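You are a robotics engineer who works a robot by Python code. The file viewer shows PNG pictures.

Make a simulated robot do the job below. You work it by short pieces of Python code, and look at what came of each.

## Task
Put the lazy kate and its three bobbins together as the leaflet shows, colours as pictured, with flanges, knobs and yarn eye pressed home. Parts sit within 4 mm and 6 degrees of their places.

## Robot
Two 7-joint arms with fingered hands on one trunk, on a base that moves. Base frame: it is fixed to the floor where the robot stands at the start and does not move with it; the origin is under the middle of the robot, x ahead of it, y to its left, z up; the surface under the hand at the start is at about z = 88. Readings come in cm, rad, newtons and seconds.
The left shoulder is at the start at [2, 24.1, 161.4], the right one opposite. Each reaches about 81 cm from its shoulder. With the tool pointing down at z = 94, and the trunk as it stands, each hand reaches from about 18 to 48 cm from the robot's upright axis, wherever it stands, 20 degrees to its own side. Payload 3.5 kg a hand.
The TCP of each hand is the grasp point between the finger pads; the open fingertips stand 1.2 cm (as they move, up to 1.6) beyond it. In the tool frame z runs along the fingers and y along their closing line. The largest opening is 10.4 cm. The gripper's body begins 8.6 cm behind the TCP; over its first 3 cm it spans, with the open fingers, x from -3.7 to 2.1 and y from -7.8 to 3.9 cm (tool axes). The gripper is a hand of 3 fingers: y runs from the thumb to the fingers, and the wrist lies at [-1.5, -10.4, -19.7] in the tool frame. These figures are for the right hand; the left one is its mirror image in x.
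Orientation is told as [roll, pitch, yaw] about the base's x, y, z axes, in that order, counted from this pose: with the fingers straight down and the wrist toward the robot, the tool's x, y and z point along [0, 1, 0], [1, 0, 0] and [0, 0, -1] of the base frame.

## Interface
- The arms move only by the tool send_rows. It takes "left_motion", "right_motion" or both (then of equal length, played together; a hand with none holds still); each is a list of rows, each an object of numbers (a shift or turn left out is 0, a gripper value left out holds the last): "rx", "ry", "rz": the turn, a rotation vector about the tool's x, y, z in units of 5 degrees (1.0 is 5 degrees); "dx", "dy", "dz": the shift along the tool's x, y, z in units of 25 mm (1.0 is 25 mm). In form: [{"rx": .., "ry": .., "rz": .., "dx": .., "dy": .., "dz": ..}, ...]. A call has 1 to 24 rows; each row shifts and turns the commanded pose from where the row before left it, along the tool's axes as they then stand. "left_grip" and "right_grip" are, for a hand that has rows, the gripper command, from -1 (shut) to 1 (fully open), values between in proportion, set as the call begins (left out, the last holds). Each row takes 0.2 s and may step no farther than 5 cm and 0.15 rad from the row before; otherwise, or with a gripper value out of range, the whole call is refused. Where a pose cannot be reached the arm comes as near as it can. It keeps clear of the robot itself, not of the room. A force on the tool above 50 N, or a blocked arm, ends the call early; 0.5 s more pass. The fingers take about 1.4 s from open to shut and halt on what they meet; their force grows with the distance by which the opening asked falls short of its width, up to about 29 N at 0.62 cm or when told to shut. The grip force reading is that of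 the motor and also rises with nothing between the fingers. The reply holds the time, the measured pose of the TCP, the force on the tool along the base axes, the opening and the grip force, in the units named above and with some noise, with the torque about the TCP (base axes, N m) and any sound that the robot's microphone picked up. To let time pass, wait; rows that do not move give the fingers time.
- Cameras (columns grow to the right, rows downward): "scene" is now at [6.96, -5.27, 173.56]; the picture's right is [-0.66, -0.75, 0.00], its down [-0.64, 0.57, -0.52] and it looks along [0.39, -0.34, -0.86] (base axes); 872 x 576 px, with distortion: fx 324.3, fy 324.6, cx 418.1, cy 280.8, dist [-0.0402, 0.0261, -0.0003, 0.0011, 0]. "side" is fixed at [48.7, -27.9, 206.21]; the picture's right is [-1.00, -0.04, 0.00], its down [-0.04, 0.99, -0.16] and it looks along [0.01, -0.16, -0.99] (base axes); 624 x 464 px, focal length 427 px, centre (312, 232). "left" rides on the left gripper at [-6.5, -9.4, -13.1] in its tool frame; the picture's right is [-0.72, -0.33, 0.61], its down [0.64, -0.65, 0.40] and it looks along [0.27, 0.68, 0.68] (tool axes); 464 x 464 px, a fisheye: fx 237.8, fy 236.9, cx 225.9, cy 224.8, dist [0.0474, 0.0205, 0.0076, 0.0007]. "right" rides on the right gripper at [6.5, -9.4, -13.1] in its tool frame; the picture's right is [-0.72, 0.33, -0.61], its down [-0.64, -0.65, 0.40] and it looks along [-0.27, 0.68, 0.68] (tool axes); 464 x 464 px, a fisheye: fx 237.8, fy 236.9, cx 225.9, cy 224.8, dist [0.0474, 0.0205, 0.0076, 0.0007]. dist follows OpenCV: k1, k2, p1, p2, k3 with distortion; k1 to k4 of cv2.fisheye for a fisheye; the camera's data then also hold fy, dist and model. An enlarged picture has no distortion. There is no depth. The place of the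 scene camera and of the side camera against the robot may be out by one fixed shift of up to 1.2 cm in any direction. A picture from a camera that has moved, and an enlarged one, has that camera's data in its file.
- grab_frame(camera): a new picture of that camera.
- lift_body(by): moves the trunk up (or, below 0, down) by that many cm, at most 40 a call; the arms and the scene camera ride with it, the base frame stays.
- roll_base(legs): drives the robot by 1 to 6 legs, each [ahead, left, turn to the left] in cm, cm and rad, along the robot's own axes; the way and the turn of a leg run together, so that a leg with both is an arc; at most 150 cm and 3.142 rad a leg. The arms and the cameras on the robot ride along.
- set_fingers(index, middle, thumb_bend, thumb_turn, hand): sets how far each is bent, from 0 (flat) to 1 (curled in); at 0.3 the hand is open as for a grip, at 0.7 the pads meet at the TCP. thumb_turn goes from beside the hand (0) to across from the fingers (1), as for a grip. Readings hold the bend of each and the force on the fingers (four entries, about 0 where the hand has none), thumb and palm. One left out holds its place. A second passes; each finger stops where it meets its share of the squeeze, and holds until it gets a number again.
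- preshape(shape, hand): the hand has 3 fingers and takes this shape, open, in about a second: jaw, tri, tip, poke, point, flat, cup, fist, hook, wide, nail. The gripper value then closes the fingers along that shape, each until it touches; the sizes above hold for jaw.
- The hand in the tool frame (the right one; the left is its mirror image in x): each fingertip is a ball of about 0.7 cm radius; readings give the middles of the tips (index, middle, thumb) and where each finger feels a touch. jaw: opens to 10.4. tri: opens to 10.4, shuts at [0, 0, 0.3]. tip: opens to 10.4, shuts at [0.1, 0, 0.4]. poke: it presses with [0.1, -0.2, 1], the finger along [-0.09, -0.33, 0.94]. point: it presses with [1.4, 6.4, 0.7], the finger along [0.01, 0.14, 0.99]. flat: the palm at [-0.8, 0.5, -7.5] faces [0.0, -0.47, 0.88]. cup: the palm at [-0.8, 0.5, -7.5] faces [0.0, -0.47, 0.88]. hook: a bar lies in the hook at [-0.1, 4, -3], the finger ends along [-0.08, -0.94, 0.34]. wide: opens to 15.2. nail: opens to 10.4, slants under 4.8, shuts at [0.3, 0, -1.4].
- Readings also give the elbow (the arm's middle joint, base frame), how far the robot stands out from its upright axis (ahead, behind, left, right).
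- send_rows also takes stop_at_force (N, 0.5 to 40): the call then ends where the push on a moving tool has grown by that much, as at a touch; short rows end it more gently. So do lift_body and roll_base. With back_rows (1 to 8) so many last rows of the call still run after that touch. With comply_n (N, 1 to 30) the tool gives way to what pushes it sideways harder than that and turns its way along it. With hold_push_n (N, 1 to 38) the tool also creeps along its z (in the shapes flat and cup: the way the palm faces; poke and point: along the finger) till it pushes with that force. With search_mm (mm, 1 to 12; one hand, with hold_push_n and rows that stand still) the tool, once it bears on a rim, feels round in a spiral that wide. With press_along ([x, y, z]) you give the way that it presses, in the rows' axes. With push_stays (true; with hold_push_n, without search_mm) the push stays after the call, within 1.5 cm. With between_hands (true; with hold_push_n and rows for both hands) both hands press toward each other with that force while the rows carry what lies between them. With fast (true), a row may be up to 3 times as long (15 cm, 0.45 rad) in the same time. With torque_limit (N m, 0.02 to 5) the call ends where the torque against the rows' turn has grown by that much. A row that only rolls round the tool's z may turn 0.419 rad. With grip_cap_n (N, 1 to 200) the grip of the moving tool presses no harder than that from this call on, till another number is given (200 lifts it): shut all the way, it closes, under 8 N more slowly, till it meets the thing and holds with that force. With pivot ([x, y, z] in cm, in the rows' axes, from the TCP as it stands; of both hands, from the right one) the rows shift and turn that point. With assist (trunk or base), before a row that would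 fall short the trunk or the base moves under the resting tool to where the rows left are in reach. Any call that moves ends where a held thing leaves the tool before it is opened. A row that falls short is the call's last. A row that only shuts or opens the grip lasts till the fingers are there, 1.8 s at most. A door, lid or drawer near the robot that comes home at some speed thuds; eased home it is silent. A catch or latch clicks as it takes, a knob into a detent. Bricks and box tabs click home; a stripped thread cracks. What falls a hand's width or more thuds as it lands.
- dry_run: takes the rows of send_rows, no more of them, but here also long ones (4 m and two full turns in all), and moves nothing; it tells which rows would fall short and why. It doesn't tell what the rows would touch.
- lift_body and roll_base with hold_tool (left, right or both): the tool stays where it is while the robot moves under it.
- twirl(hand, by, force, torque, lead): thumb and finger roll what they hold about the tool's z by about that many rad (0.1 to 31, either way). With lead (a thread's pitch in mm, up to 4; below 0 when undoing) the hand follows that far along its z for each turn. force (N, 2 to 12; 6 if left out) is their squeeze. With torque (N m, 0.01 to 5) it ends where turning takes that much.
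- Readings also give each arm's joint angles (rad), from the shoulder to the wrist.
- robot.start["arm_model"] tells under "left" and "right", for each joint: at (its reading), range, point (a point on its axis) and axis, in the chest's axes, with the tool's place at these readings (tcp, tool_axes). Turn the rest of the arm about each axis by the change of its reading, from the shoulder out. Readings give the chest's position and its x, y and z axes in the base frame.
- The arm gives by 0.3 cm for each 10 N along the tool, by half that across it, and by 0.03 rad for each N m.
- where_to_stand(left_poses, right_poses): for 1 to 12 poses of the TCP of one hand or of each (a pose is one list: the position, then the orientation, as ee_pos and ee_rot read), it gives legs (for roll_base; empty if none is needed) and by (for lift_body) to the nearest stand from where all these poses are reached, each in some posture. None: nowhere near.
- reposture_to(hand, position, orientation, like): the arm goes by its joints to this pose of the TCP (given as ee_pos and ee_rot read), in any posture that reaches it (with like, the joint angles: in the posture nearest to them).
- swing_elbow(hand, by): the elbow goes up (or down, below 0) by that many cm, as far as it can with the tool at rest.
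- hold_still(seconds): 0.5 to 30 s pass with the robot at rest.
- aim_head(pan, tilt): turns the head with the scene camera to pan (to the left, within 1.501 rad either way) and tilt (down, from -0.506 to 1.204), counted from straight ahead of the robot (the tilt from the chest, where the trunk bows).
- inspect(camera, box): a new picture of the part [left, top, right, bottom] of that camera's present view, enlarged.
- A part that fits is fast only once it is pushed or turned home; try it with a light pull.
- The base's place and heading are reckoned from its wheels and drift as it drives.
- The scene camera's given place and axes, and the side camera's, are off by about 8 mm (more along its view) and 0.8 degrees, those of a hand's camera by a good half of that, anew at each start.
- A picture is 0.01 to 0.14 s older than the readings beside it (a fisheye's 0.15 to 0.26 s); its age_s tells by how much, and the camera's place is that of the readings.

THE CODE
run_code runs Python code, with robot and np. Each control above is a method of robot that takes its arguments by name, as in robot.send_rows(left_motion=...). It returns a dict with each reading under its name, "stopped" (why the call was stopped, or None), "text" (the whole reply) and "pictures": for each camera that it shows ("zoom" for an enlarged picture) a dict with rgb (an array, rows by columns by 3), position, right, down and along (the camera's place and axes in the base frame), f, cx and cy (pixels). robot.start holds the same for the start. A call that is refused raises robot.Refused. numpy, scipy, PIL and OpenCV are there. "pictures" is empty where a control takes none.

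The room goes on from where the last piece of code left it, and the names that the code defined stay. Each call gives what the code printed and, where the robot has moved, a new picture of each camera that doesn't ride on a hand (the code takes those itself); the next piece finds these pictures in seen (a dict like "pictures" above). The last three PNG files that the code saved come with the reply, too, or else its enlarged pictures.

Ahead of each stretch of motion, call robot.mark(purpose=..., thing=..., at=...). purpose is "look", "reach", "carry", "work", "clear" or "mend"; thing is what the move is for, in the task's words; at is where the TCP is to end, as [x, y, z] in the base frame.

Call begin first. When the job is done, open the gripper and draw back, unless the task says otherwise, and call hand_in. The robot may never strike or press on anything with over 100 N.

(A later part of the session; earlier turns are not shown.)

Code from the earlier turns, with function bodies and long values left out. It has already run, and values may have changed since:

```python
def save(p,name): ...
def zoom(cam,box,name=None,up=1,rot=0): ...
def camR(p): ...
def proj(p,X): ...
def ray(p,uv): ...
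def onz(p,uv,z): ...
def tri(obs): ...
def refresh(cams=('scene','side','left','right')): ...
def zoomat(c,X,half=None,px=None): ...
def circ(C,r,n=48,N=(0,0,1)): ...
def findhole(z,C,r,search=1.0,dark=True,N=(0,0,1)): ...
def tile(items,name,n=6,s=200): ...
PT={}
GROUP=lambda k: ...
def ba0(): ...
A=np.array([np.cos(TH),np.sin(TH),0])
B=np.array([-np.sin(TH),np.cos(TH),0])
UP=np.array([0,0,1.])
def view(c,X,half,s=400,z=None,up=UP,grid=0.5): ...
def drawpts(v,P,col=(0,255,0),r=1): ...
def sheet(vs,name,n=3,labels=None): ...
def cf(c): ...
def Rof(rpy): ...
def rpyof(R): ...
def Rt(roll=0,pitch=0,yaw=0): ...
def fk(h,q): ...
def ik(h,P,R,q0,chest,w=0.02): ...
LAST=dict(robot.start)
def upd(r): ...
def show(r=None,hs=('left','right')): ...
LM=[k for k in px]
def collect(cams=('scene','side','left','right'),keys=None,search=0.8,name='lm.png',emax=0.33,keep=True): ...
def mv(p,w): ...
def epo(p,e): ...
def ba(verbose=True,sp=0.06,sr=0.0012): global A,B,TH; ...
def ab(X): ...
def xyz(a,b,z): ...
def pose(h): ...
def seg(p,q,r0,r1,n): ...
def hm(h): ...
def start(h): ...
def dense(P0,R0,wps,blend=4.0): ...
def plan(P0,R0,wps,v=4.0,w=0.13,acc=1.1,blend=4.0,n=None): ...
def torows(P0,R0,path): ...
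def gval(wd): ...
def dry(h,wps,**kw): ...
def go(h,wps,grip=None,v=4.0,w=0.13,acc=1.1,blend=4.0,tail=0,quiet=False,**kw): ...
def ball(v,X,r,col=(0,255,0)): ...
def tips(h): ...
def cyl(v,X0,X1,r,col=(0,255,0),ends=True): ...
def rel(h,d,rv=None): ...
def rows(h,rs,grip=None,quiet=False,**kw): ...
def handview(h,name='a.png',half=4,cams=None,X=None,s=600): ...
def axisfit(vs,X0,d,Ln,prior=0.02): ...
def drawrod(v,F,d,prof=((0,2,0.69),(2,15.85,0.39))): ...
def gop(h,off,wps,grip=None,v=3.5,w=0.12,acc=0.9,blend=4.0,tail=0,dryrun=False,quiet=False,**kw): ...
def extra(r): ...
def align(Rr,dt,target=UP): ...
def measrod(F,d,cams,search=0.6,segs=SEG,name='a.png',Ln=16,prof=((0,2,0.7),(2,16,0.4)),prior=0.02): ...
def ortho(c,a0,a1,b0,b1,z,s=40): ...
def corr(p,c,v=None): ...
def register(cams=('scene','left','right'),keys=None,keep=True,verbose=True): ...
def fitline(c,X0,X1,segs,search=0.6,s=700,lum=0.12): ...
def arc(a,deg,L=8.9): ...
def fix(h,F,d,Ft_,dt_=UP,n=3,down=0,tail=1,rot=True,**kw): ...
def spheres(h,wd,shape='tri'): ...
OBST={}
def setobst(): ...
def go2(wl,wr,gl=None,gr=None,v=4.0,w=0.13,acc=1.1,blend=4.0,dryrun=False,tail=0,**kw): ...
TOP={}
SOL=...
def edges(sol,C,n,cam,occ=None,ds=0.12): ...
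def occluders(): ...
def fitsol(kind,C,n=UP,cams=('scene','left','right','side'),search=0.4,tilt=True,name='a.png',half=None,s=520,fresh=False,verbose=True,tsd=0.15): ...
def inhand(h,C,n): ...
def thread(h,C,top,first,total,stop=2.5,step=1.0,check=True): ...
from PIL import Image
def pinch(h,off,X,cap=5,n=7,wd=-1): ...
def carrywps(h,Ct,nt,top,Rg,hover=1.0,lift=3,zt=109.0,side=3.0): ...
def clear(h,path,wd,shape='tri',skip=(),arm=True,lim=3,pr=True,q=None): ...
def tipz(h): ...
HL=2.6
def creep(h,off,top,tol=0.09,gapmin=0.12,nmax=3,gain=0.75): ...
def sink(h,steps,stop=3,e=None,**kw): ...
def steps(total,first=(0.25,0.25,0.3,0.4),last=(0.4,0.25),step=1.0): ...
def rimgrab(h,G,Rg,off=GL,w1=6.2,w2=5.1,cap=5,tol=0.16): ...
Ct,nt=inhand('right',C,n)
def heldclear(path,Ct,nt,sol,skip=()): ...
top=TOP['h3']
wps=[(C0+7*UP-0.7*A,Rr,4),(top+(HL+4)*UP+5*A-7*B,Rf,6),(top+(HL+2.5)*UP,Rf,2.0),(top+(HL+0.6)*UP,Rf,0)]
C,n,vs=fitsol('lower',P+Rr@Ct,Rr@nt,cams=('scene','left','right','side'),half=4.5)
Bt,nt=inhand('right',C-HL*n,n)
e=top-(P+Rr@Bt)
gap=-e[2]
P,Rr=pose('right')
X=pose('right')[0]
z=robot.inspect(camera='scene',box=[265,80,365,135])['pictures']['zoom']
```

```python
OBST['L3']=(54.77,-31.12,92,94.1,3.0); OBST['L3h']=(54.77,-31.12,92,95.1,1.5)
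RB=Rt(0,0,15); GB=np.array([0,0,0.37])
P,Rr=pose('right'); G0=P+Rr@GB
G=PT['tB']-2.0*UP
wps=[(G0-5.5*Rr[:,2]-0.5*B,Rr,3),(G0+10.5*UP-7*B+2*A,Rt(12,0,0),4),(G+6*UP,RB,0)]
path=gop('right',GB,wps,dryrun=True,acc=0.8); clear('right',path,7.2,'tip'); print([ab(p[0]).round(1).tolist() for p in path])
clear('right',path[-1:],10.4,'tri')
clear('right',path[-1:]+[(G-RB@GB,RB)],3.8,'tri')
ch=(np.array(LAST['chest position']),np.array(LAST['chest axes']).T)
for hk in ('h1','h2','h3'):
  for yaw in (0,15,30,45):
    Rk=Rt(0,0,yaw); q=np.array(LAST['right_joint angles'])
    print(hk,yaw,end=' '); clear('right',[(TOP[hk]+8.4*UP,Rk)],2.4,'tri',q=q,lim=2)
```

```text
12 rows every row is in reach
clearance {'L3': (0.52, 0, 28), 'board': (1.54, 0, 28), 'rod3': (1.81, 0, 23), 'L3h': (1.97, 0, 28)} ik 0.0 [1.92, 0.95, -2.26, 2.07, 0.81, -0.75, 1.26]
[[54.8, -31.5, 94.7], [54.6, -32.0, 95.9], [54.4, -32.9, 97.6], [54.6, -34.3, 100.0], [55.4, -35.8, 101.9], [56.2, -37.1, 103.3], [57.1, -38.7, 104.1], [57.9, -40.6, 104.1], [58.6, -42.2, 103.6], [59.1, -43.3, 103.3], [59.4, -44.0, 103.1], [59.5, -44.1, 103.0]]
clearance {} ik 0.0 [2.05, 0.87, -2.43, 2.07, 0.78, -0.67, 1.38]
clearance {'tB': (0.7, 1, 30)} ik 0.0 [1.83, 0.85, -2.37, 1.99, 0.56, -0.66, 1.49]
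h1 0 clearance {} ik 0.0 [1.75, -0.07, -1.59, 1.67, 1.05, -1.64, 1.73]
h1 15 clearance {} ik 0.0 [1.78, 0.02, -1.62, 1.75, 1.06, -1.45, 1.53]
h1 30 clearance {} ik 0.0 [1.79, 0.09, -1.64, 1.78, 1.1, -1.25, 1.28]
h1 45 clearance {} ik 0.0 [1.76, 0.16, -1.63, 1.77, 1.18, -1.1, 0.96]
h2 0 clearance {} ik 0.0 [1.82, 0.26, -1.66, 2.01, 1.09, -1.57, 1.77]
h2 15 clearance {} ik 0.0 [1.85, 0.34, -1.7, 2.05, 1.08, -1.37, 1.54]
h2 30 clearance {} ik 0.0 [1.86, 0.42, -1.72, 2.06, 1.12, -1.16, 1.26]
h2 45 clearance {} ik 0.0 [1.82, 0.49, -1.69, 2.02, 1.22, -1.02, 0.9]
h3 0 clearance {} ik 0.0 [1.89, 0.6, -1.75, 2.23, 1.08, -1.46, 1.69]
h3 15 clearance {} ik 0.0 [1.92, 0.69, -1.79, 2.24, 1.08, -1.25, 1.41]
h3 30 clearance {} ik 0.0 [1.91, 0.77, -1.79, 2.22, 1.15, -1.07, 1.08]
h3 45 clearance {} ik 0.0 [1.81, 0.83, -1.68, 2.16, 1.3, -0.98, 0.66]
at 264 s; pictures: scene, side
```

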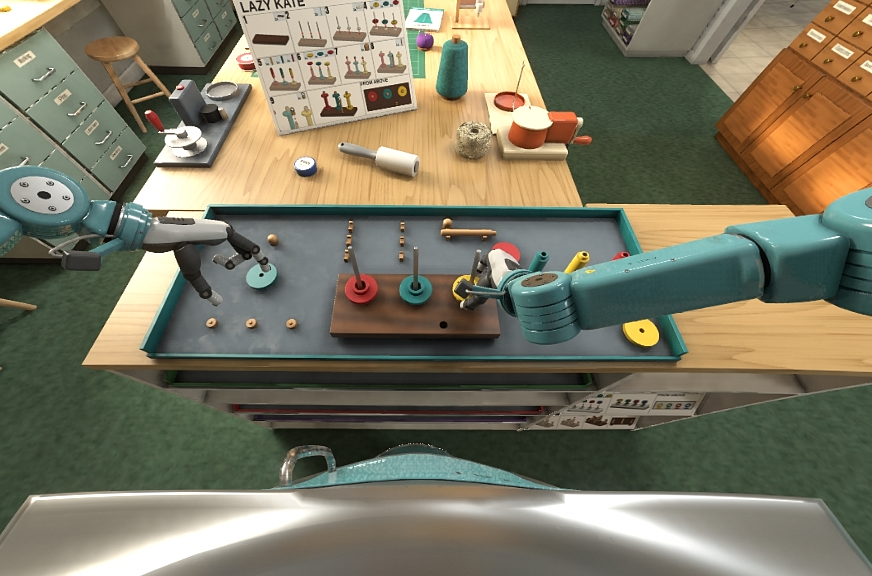

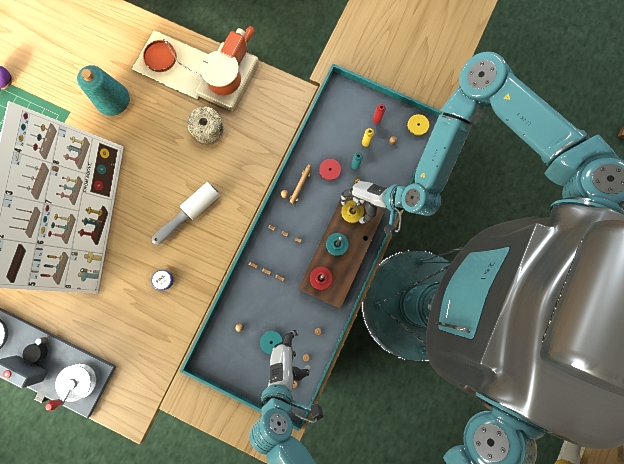

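```python
RB=Rt(0,0,0); GB=np.array([0.05,0.08,0.37])
wps=[(G0-5.5*Rr[:,2]-0.5*B,Rr,3),(G0+10.5*UP-7*B+2*A,Rt(12,0,-8),4),(G+6*UP,RB,0)]
robot.mark(purpose='clear',thing='yellow lower flange',at=list(pose('right')[0]))
rows('right',[{},{}],grip=gval(7.2),quiet=True)
robot.mark(purpose='reach',thing='teal barrel',at=list(G))
gop('right',GB,wps,acc=0.8,quiet=True)
r=upd(robot.preshape(shape='tri',hand='right')); extra(r)
gop('right',GB,[(G+1.6*UP,RB,0)],grip=gval(3.8),acc=0.5,tail=2)
LM.remove('tB')
register(('scene','left','right'))
C,n,vs=fitsol('barrel',PT['tB'],cams=('scene','left','right','side'),s=520)
Ch,nh,vs=fitsol('barrel',PT['tB'],cams=('right',),s=520,tilt=False,name=None)
C1,n1,vs=fitsol('lower',xyz(54.77,-31.12,95.06),cams=('scene','left','side'),half=4,s=420,name='b.png')
```

```text
8 rows; miss [-0.044  0.005 -0.171] [ 0.09  0.21 -0.1 ]
t 270.4 stopped: None
  right pos [ 59.334 -44.189  98.456] rpy [ 0.   0.2 -0.1] F [0.6, -0.7, 0.0] w 3.65 gf 0.1 q [1.709, 0.899, -2.135, 2.063, 0.628, -0.986, 1.581] elb [ 37. -67. 131.]
   tips [[0.89, 2.47, 0.41], [-0.91, 2.56, 0.38], [0.0, -2.58, 0.24]] ff [0.0, 0.0, 0.1, 0.0, 0.0, 0.0] touch None
reg ['scene:5 e0.008 s0.03', 'left:1 e0.001 s0.06', 'right:3 e0.004 s0.05']
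barrel C [ 59.466 -44.158  98.657] tilt deg [ 0.1 -0.3] score 0.171 [('scene', 127), ('left', 422), ('right', 360), ('side', 400)]
barrel C [ 59.569 -44.193  98.549] tilt deg [0. 0.] score 0.155 [('right', 360)]
lower C [ 54.747 -31.115  95.07 ] tilt deg [-0.1 -0. ] score 0.268 [('scene', 433), ('left', 408), ('side', 434)]
at 270 s; pictures: scene, side, a.png, b.png
```

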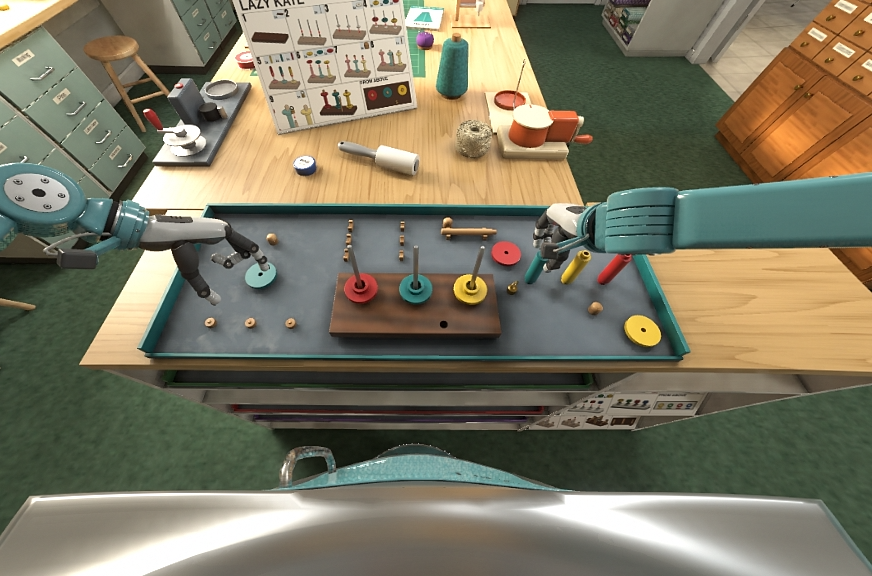

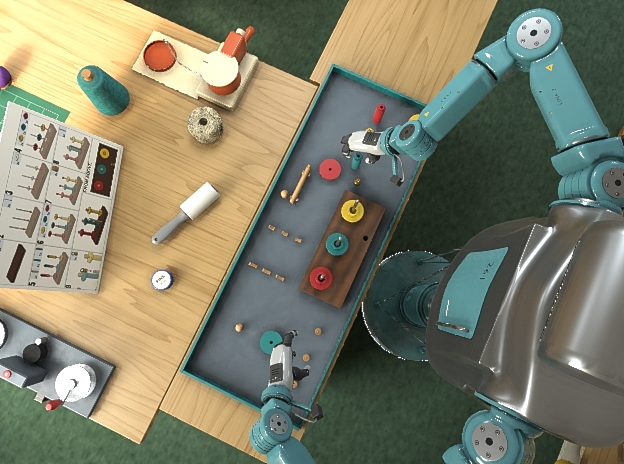

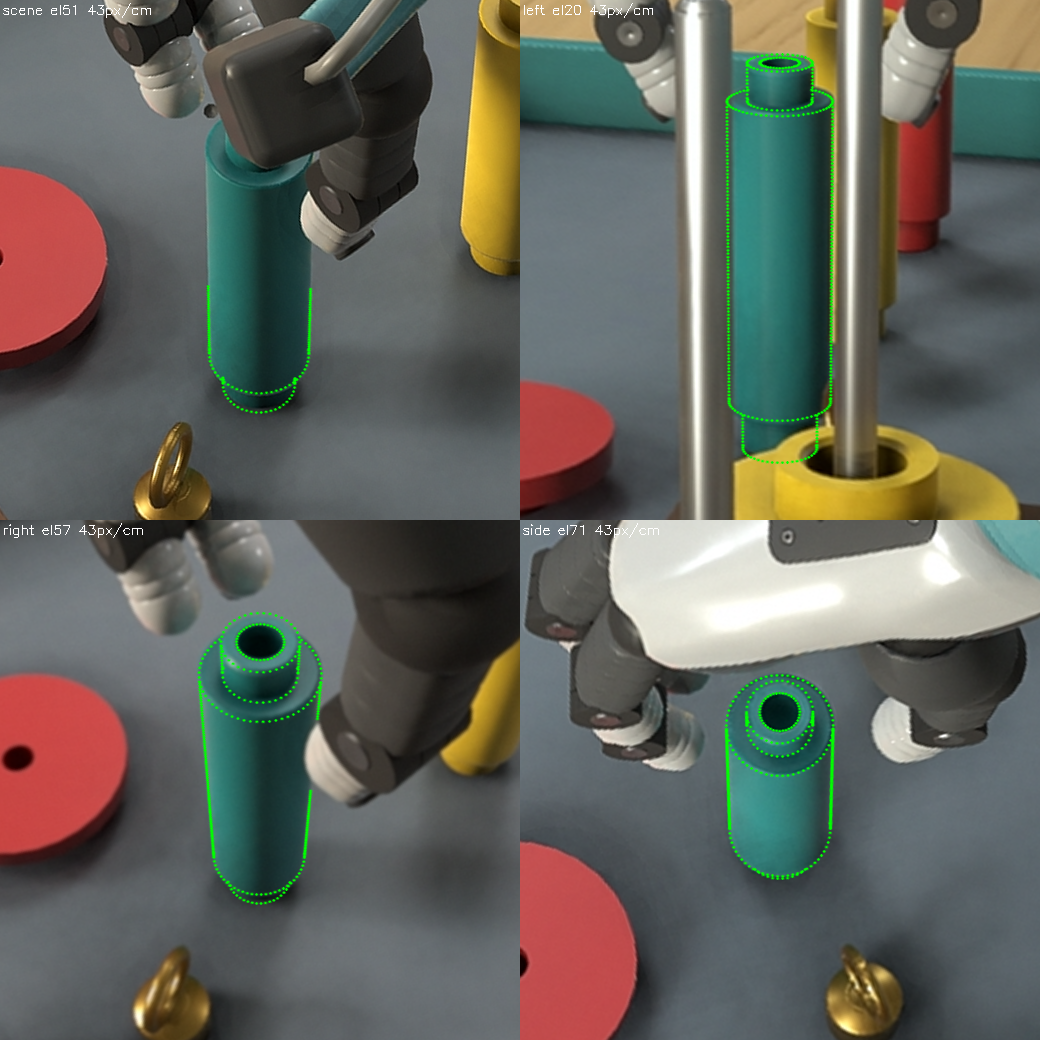

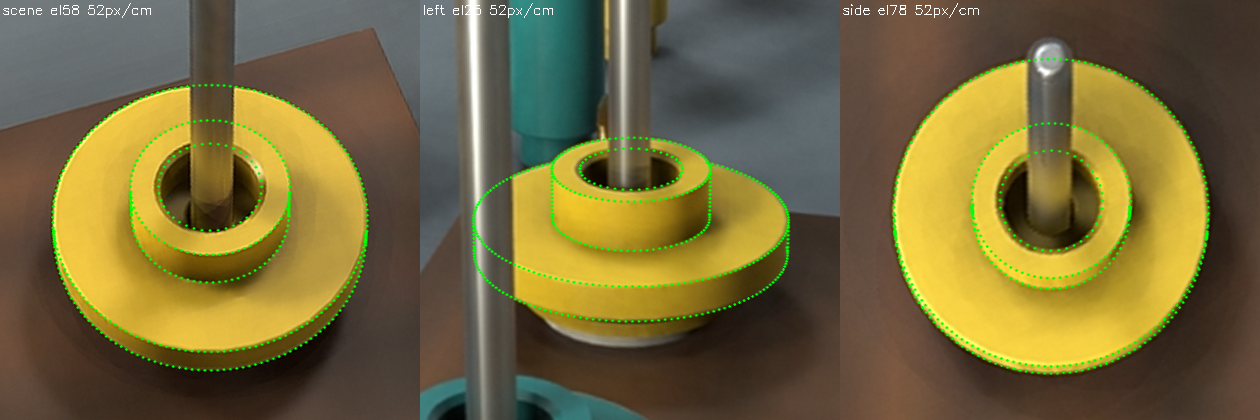

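```python
G=C-2.0*UP
gop('right',GB,[(G,RB,0)],acc=0.6,tail=1,quiet=True)
rows('right',[{}]*5,grip=gval(1.2),grip_cap_n=7.5)
register(('scene','left','right'))
C,n,vs=fitsol('barrel',PT['tB'],cams=('scene','left','right','side'),s=520)
HB=9.45
Bt,nt=inhand('right',C-HB*n,n); print(Bt,nt)
```

```text
t 273.2 stopped: None
  right pos [ 59.506 -44.159  97.156] rpy [ 0.   0.1 -0.1] F [0.2, -0.2, 0.0] w 1.96 gf 7.8 q [1.663, 0.885, -2.133, 2.035, 0.586, -0.974, 1.602] elb [ 38. -67. 130.]
   tips [[0.87, 1.52, 0.43], [-0.87, 1.6, 0.39], [-0.03, -1.61, 0.19]] ff [2.7, 2.6, 0.1, 0.1, 5.4, 0.1] tq [0.01, -0.03, 0.02]
reg ['scene:4 e0.008 s0.03', 'left:2 e0.002 s0.09', 'right:4 e0.005 s0.12']
barrel C [ 59.447 -44.233  98.72 ] tilt deg [ 0.5 -0.5] score 0.17 [('scene', 83), ('left', 389), ('right', 314), ('side', 304)]
[ 0.011 -0.121  7.886] [-0.009  0.006 -1.   ]
at 273 s; pictures: scene, side, a.png
```

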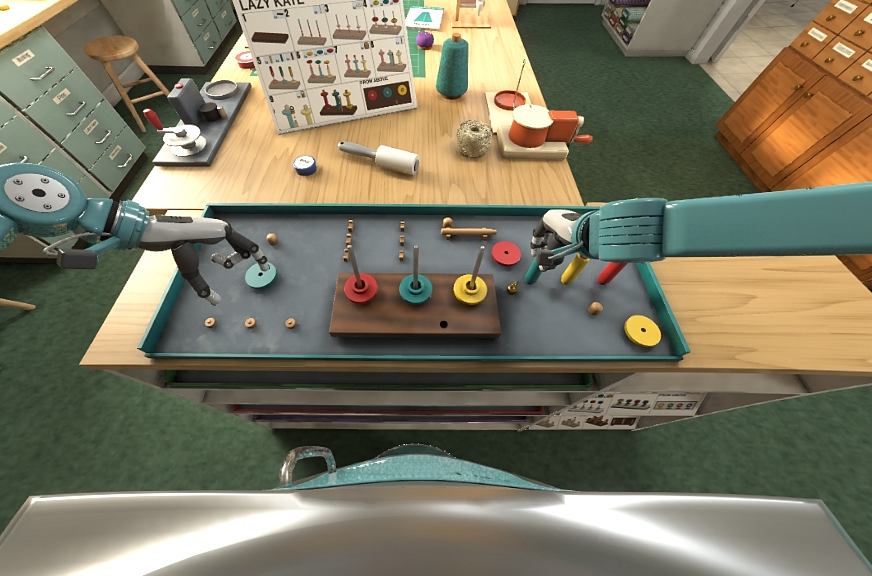

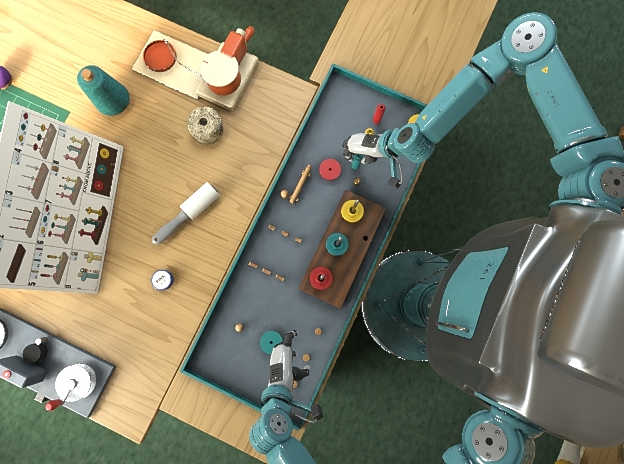

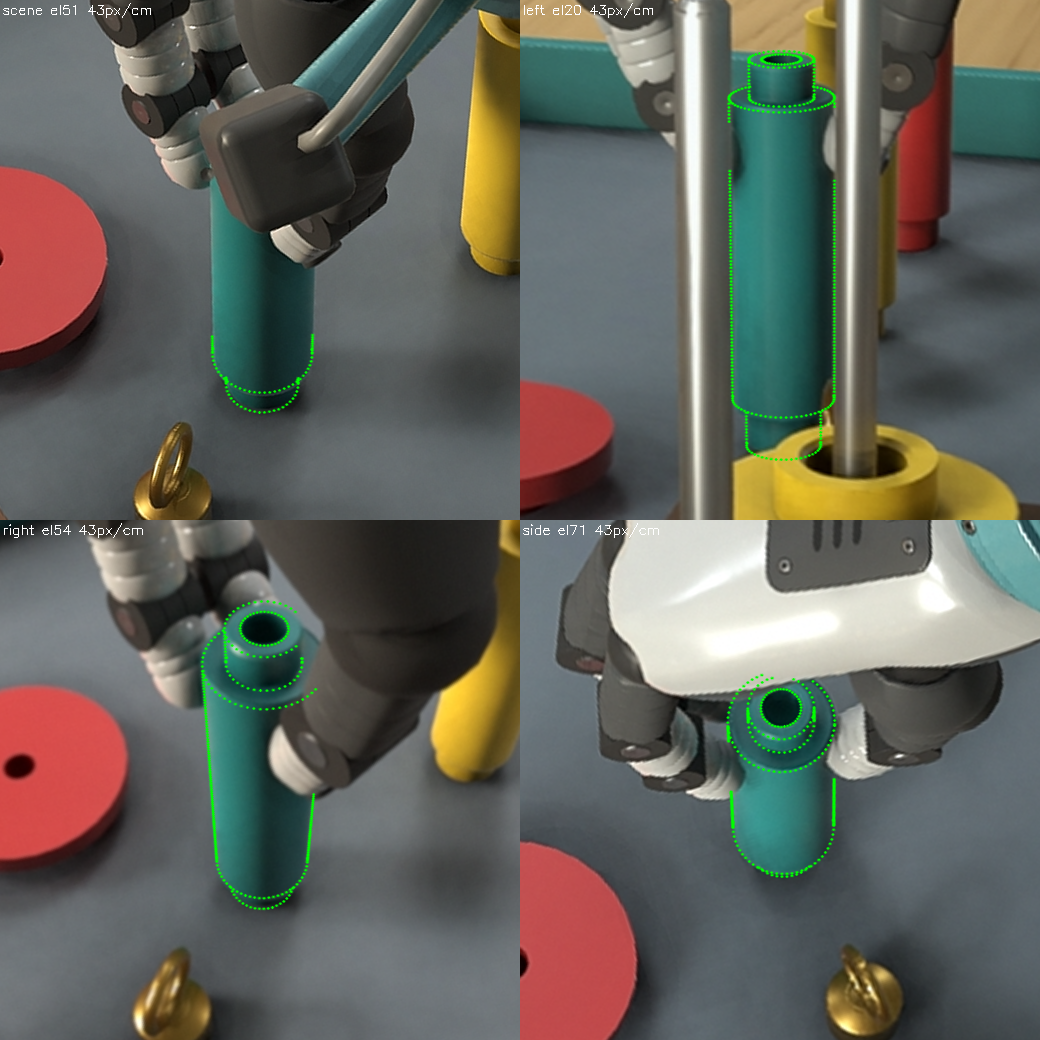

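```python
OBST.pop('tB')
def barrelpath(Bt,nt,top,yaw):
    Rf=align(Rt(0,0,yaw),nt); P,Rr=pose('right'); B0=P+Rr@Bt; a1=ab(top); b0=ab(B0)[1]
    wps=[(B0+12.5*UP,Rr,6),(xyz(58.0,max(-36,b0+6) if a1[1]>-30 else -37.5,109.6),Rt(0,0,yaw*0.6),5),(top+3*UP,Rf,2.5),(top+0.6*UP,Rf,0)]
    path=gop('right',Bt,wps,dryrun=True,acc=0.8); clear('right',path,2.0,'tri'); heldclear(path,Bt+HB*nt,nt,SOL['barrel']); print([ab(p[0]+p[1]@Bt).round(1).tolist() for p in path])
    return wps,Rf
top=TOP['h2']
wps,Rf=barrelpath(Bt,nt,top,15)
```

```text
16 rows every row is in reach
clearance {} ik 0.0 [2.02, 0.3, -1.85, 2.05, 1.15, -1.23, 1.61]
held {'floor': (0.53, 0), 'rod2': (0.59, 15), 'eye': (2.62, 1)}
[[59.4, -44.1, 89.7], [59.4, -44.1, 91.0], [59.4, -44.1, 93.0], [59.4, -44.1, 95.8], [59.3, -43.8, 99.2], [59.1, -42.6, 102.4], [58.8, -40.6, 105.1], [58.3, -38.1, 107.4], [57.8, -35.1, 108.9], [57.1, -31.8, 109.4], [56.4, -28.5, 109.4], [55.6, -25.2, 109.3], [55.1, -22.6, 109.1], [54.7, -21.1, 108.1], [54.7, -21.1, 107.1], [54.7, -21.1, 106.7]]
at 273 s; pictures: scene, side
```

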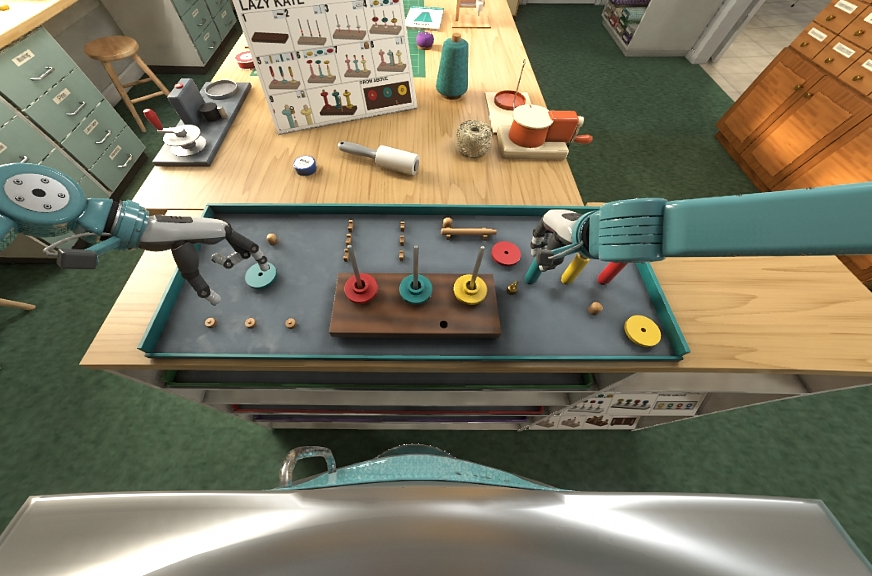

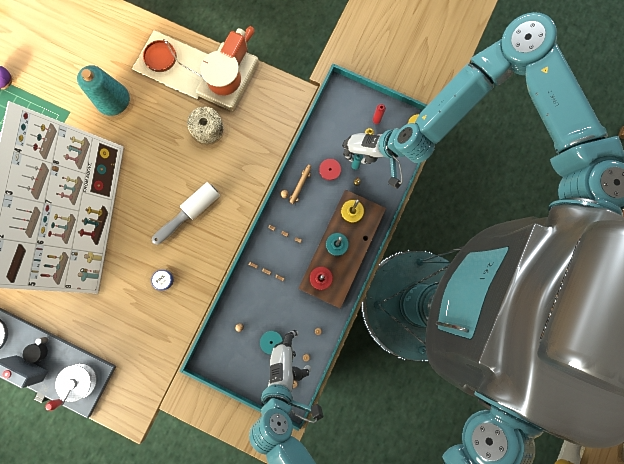

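```python
robot.mark(purpose='carry',thing='teal barrel',at=list(xyz(54.8,-21.1,101.8)))
gop('right',Bt,wps,tail=3,acc=0.8)
register(('scene','left','right'))
P,Rr=pose('right')
C,n,vs=fitsol('barrel',P+Rr@(Bt+HB*nt),Rr@nt,cams=('scene','left','right','side'),s=560)
print('off bottom',ab(C-HB*n)-ab(top))
sheet([view(c,top+0.5*UP,2.5,500) for c in ('scene','left','right')],'b.png',3)
```

```text
19 rows; miss [-0.235 -0.194 -0.24 ] [0.24 0.04 0.43]
t 277.1 stopped: None
  right pos [ 54.562 -21.246 114.386] rpy [-0.3 -0.3 15.4] F [0.2, 0.0, 0.0] w 1.67 gf 7.4 q [2.026, 0.309, -1.864, 2.065, 1.147, -1.218, 1.621] elb [ 44. -52. 142.]
   tips [[0.9, 1.43, 0.44], [-0.86, 1.5, 0.46], [0.13, -1.52, 0.34]] ff [3.6, 3.3, 0.0, 0.1, 6.6, 0.0] touch [[0.65, 0.98, 0.41], [-0.62, 1.15, 0.41], [0.0, -1.02, 0.38]]
reg ['scene:6 e0.011 s0.04', 'left:1 e0.001 s0.08', 'right:5 e0.009 s0.06']
barrel C [ 54.521 -21.104 116.162] tilt deg [1.  0.5] score 0.201 [('scene', 236), ('left', 384), ('right', 341), ('side', 109)]
off bottom [-0.383 -0.063  0.574]
at 277 s; pictures: scene, side, a.png, b.png
```

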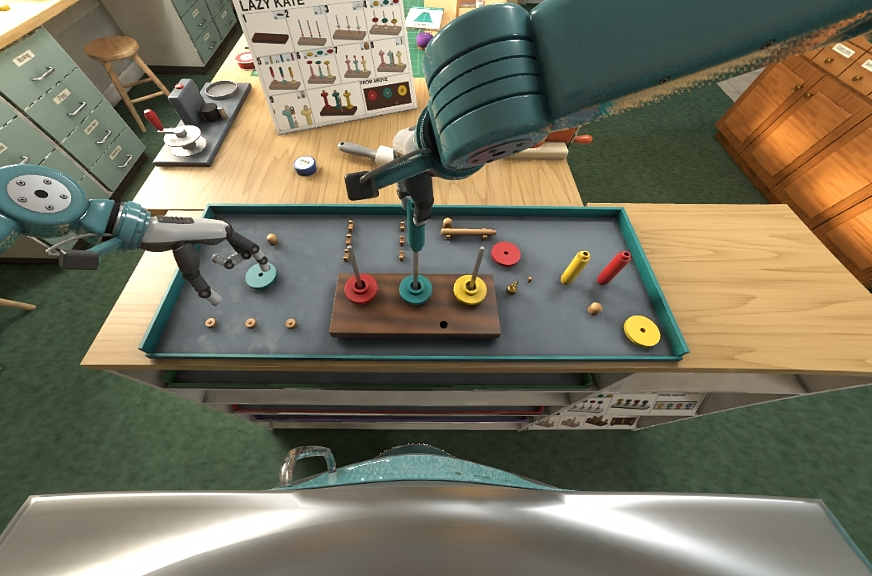

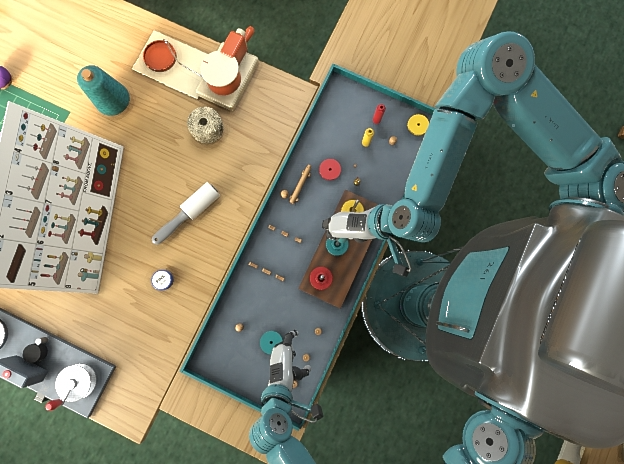

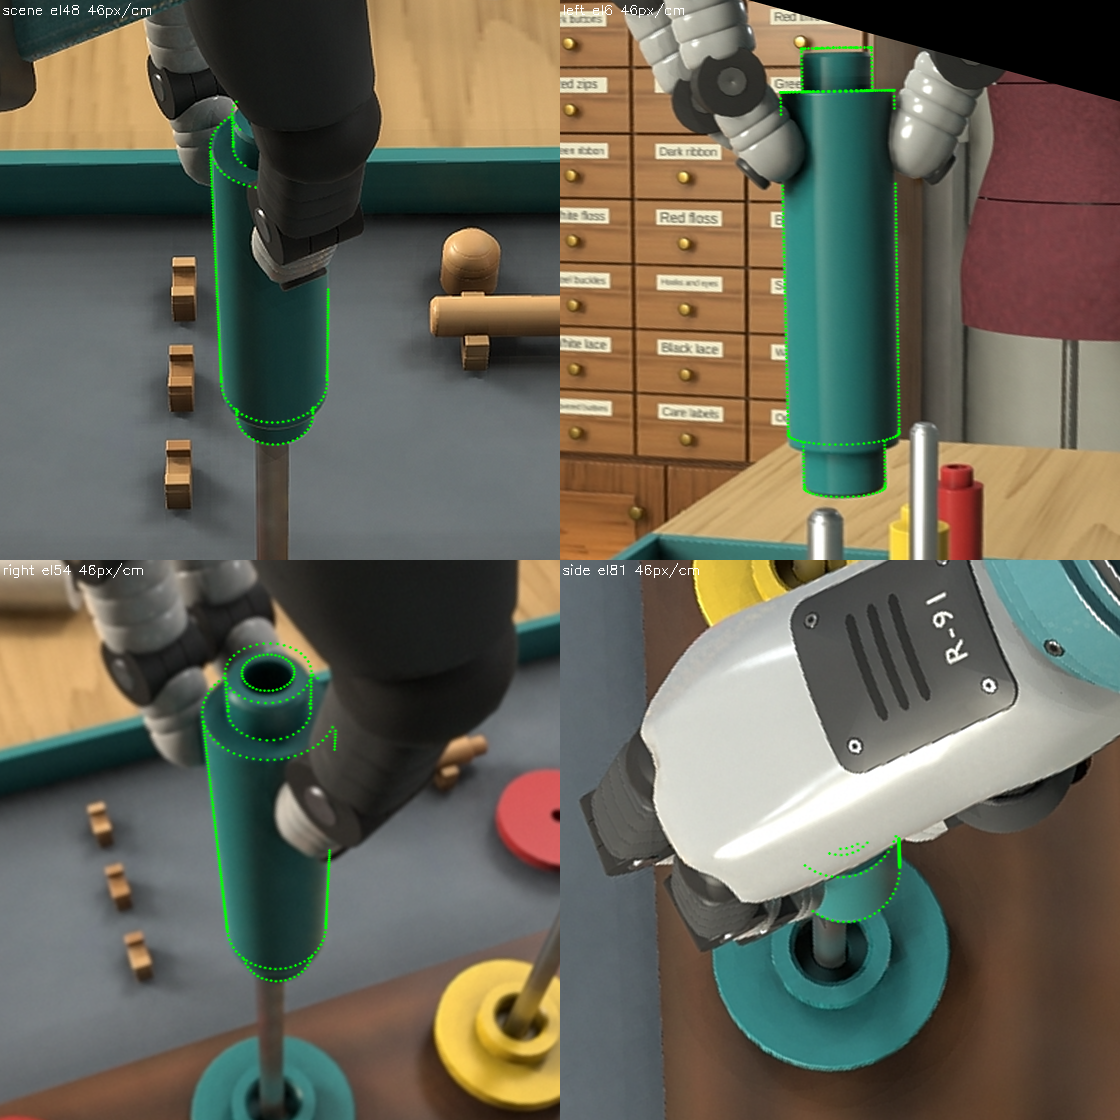

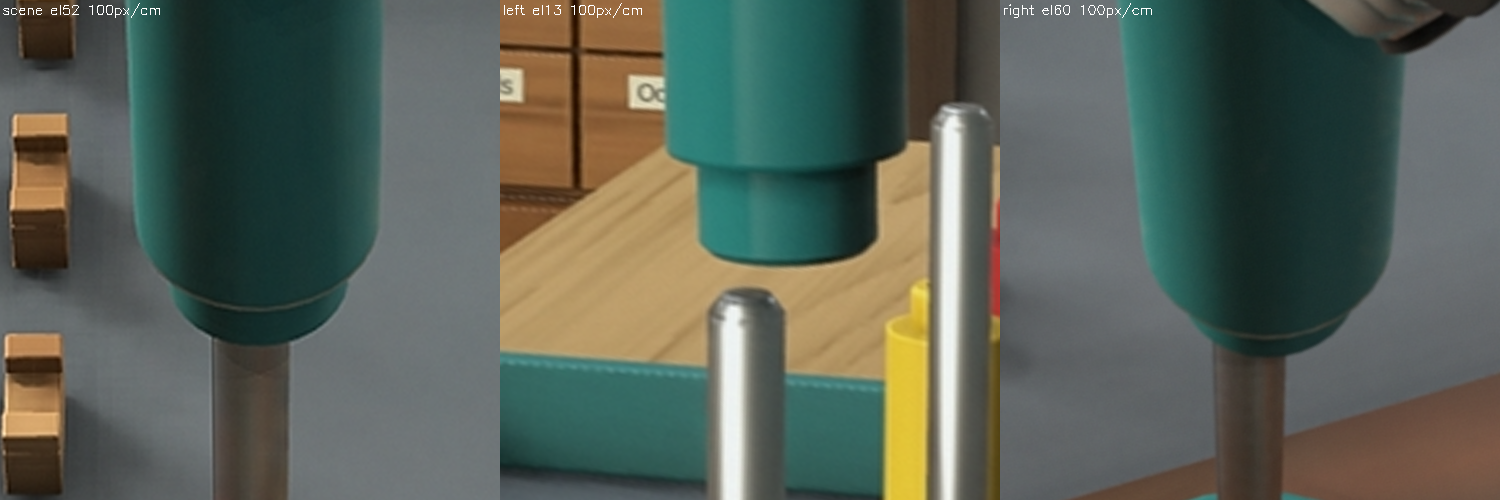

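```python
def centre(h,Bp,n,top,gap=0.35,n_=2,tail=2):
    r,off,dt=fix(h,Bp,n,top+gap*UP,n=n_,tail=tail,quiet=True)
    P,Rr=pose(h); e=top-(P+Rr@off); g=-e[2]; e[2]=0; print('lateral',(e@np.c_[A,B]).round(3),'gap',round(g,2),'tilt',np.degrees([(Rr@dt)@A,(Rr@dt)@B]).round(1))
    return off,dt,e,g
Bt,nt,e,gap=centre('right',C-HB*n,n,top)
if np.linalg.norm(e)<0.22:
    r=sink('right',steps(gap+11.08+1.2,first=(0.1,0.2,0.25,0.3,0.4),last=(0.5,0.4,0.3,0.3,0.3,0.3)),e=e*1.5,stop=3.5)
    P,Rr=pose('right'); print('bottom',ab(P+Rr@Bt))
refresh(('left','right','scene'))
sheet([view(c,xyz(54.77,-21.12,95.3),3.5,500) for c in ('scene','left','right')],'b.png',3)
```

```text
lateral [-0.014  0.006] gap 0.45 tilt [-0.2  0.2]
   >> stopped in row 21 (right hand): the force on the tool changed by as much as was asked; the commanded pose now lies on the row's line, as far along as the tool got
t 284.8 stopped: stopped in row 21 (right hand): the force on the tool changed by as much as was asked; the commanded pose now lies on the row's line, as far along as the tool got
  right pos [ 54.805 -21.23  101.756] rpy [-0.3 -1.5 15.2] F [-0.3, 0.3, 1.3] w 1.63 gf 7.0 q [1.782, 0.244, -2.051, 2.026, 0.766, -1.173, 1.813] elb [ 47. -50. 134.]
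   tips [[0.9, 1.43, 0.44], [-0.92, 1.53, 0.34], [-0.03, -1.63, 0.33]] ff [4.2, 4.1, 0.0, 0.0, 7.6, 0.0] tq [0.01, 0.04, 0.02]
bottom [ 54.766 -21.13   94.082]
at 285 s; pictures: scene, side, b.png
```

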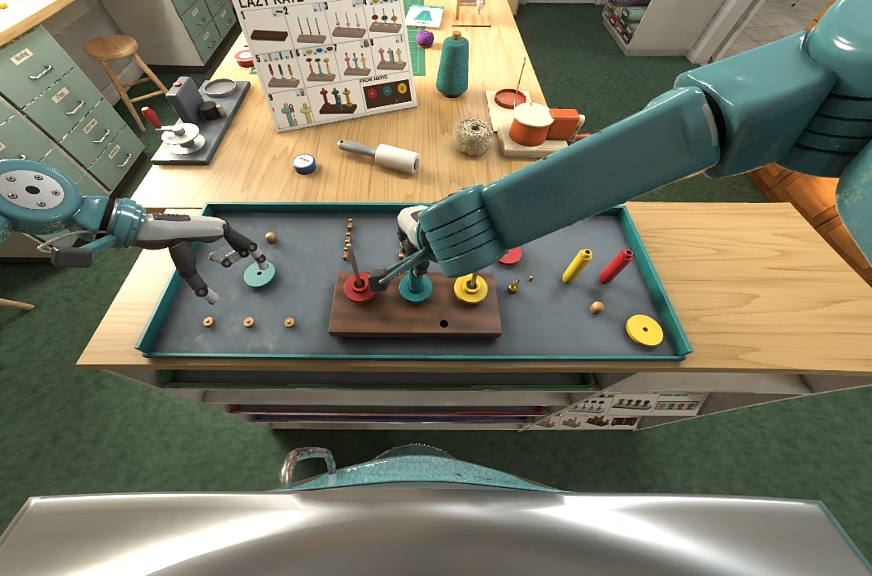

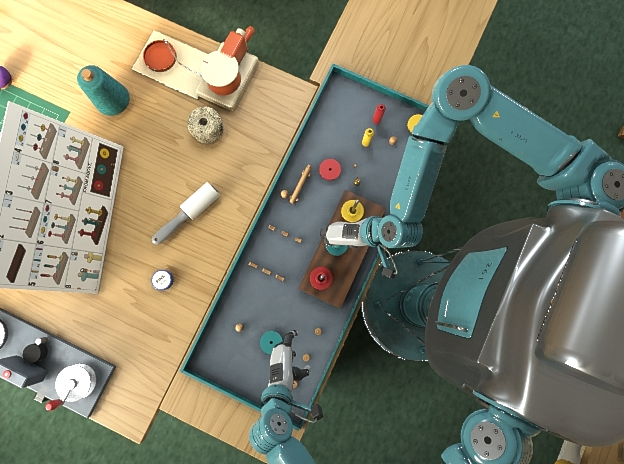

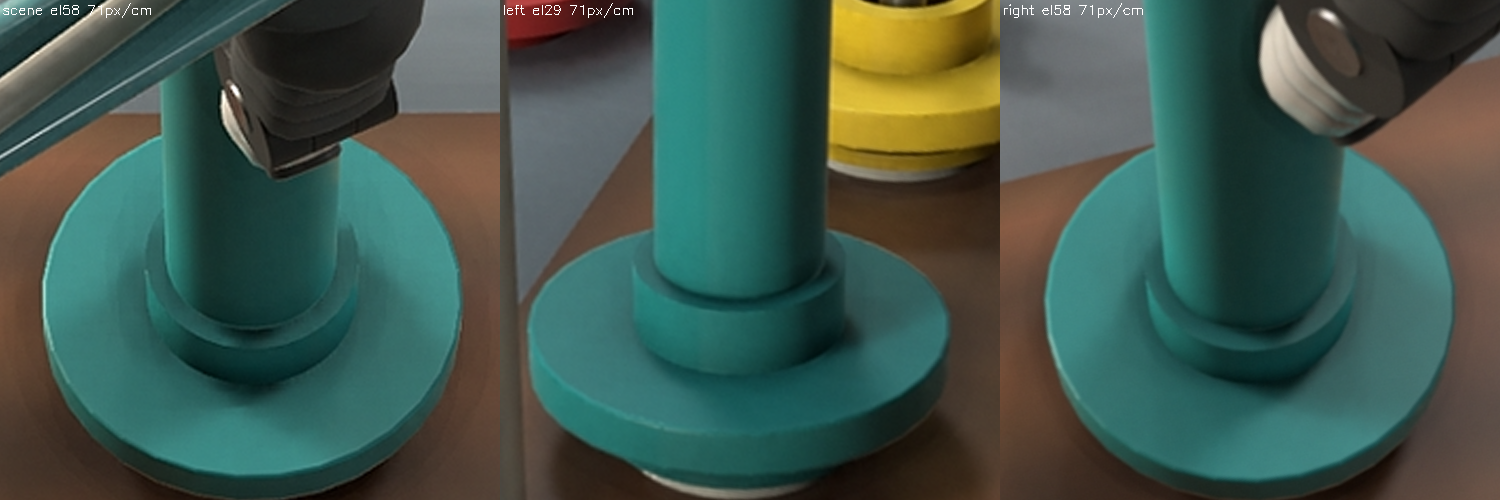

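```python
register(('scene','left','right'))
C,n,vs=fitsol('barrel',xyz(54.76,-21.13,103.5),cams=('scene','left','right'),s=560,tilt=False,name=None)
robot.mark(purpose='work',thing='teal barrel',at=list(pose('right')[0]-0.2*UP))
rows('right',[{},{}],grip=-1,grip_cap_n=26)
r=rows('right',[{}]*6,hold_push_n=15); print(r['text'][:400])
register(('scene','left','right'))
C,n,vs=fitsol('barrel',xyz(54.76,-21.13,103.4),cams=('scene','left','right'),s=560,tilt=False)
sheet([view(c,xyz(54.77,-21.12,95.3),3.5,500) for c in ('scene','left','right')],'b.png',3)
```

```text
reg ['scene:5 e0.004 s0.02', 'left:1 e0.001 s0.06', 'right:3 e0.003 s0.06']
barrel C [ 54.78  -21.123 103.48 ] tilt deg [0. 0.] score 0.147 [('scene', 121), ('left', 384), ('right', 339)]
t 285.4 stopped: None
  right pos [ 54.752 -21.208 101.916] rpy [-0.3 -1.5 15.2] F [0.1, 0.2, 0.0] w 1.55 gf 25.8 q [1.782, 0.248, -2.051, 2.03, 0.764, -1.173, 1.815] elb [ 46. -51. 134.]
   tips [[0.9, 1.43, 0.44], [-0.93, 1.42, 0.33], [0.08, -1.44, 0.17]] ff [12.6, 11.6, 0.0, 0.0, 23.4, 0.0] tq [0.0, 0.01, -0.03]
t 287.0 stopped: None
  right pos [ 54.873 -21.211 101.616] rpy [-0.1 -2.  15.2] F [-0.7, -0.7, 15.4] w 1.55 gf 25.8 q [1.77, 0.244, -2.053, 2.025, 0.745, -1.176, 1.82] elb [ 46. -50. 133.]
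   tips [[0.9, 1.35, 0.31], [-0.93, 1.42, 0.33], [0.08, -1.44, 0.17]] ff [14.0, 14.7, 0.1, 0.0, 27.6, 0.0] tq [0.01, -0.03, 0.01]
t: 287.0
left_ee_pos: [50.49, -14.34, 100.27]
left_ee_rot: [-0.431, 0.003, -1.187]
left_wrist_force: [-0.4, -0.4, 0.8]
left_mean force: [-0.06, -0.17, 0.04]
left_ft_torque: [-0.01, 0.02, -0.03]
left_gripper_width: 7.19
left_gripper_force: 0.1
left_shape: tip
left_bend: [0.42, 0.93, 0.42, 1.0]
left_finger forces: [0.1, 0.1, 0.0, 0.1, 0.1, 0.0]
left_fingertips: [[-0.02, 4.26, 0.37], [0.89, -0.43, -4
reg ['scene:5 e0.005 s0.02', 'left:1 e0.000 s0.03', 'right:4 e0.012 s0.07']
barrel C [ 54.83  -21.121 103.515] tilt deg [0. 0.] score 0.148 [('scene', 114), ('left', 380), ('right', 336)]
at 287 s; pictures: scene, side, a.png, b.png
```

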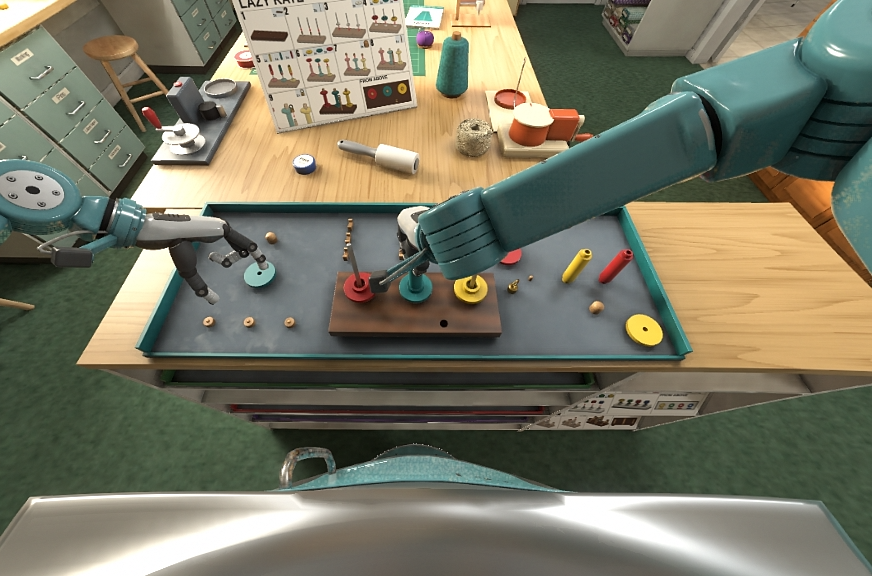

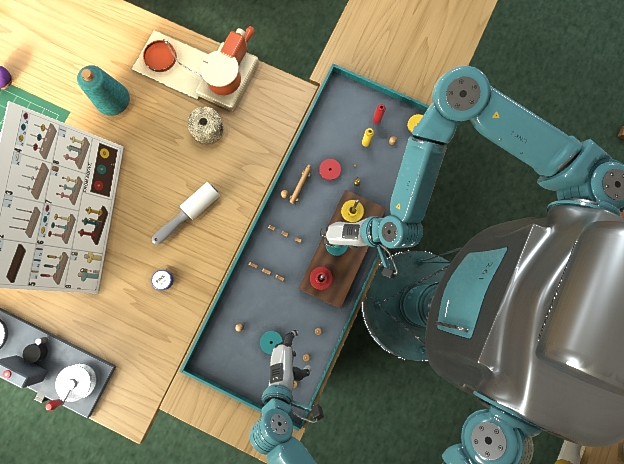

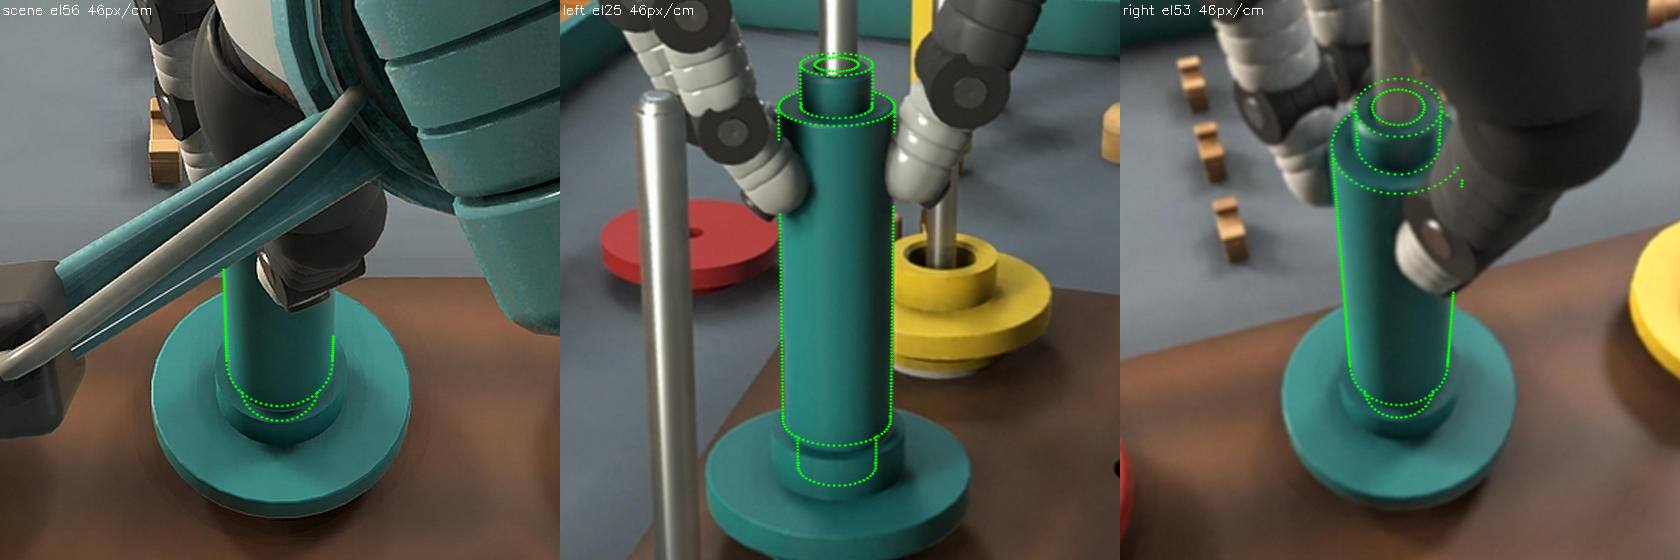

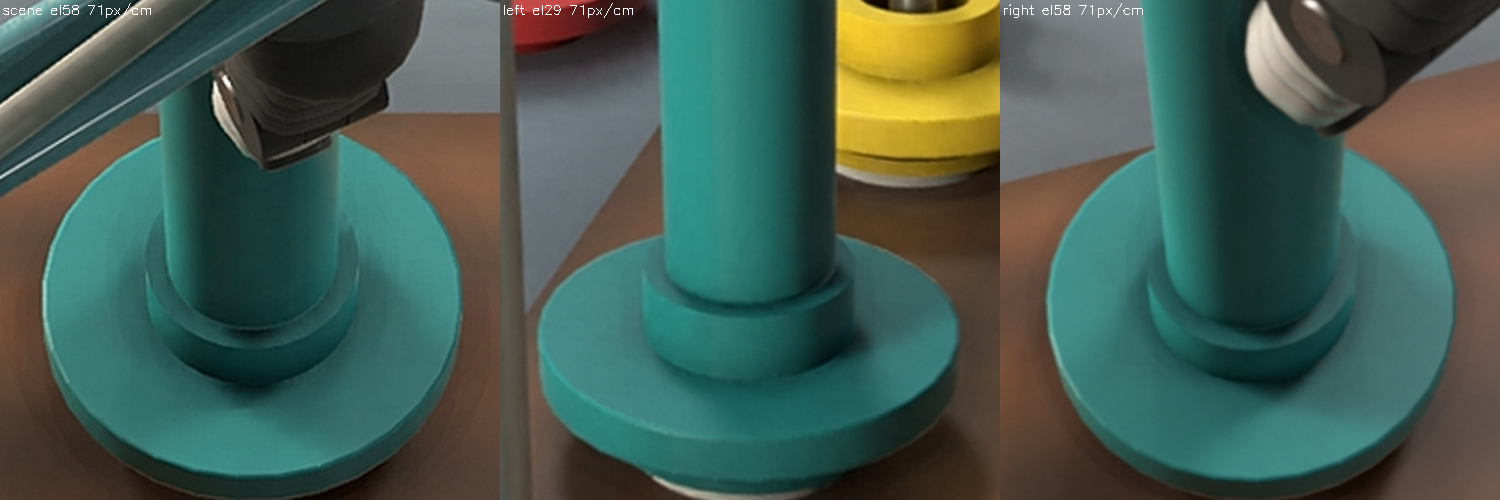

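```python
refresh()
def ring(C,r,n=60): t=np.linspace(0,2*np.pi,n,endpoint=False); return C+r*(np.outer(np.cos(t),A)+np.outer(np.sin(t),B))
vs=[]
for Cc,c in ((xyz(54.784,-11.189,95.06),'scene'),(xyz(54.747,-31.115,95.07),'scene'),(xyz(54.784,-11.189,95.06),'right'),(xyz(54.784,-11.189,95.06),'side')):
    v=view(c,Cc-0.5*UP,1.9,600)
    if v is None: continue
    v['rgb']=np.clip(255*(v['rgb']/255.)**0.5,0,255).astype(np.uint8)
    for dz in (0,1.0,1.2,1.4): drawpts(v,ring(Cc-dz*UP,0.92,24))
    vs.append(v)
sheet(vs,'a.png',2)
vs=[]
for c,X in (('left',xyz(54.77,-21.12,95.15)),('left',PT['rB']-8.6*UP),('scene',PT['yB']-8.6*UP)):
    v=view(c,X,1.9,600); v['rgb']=np.clip(255*(v['rgb']/255.)**0.6,0,255).astype(np.uint8); vs.append(v)
sheet(vs,'b.png',3)
```

```text
at 287 s; pictures: a.png, b.png
```

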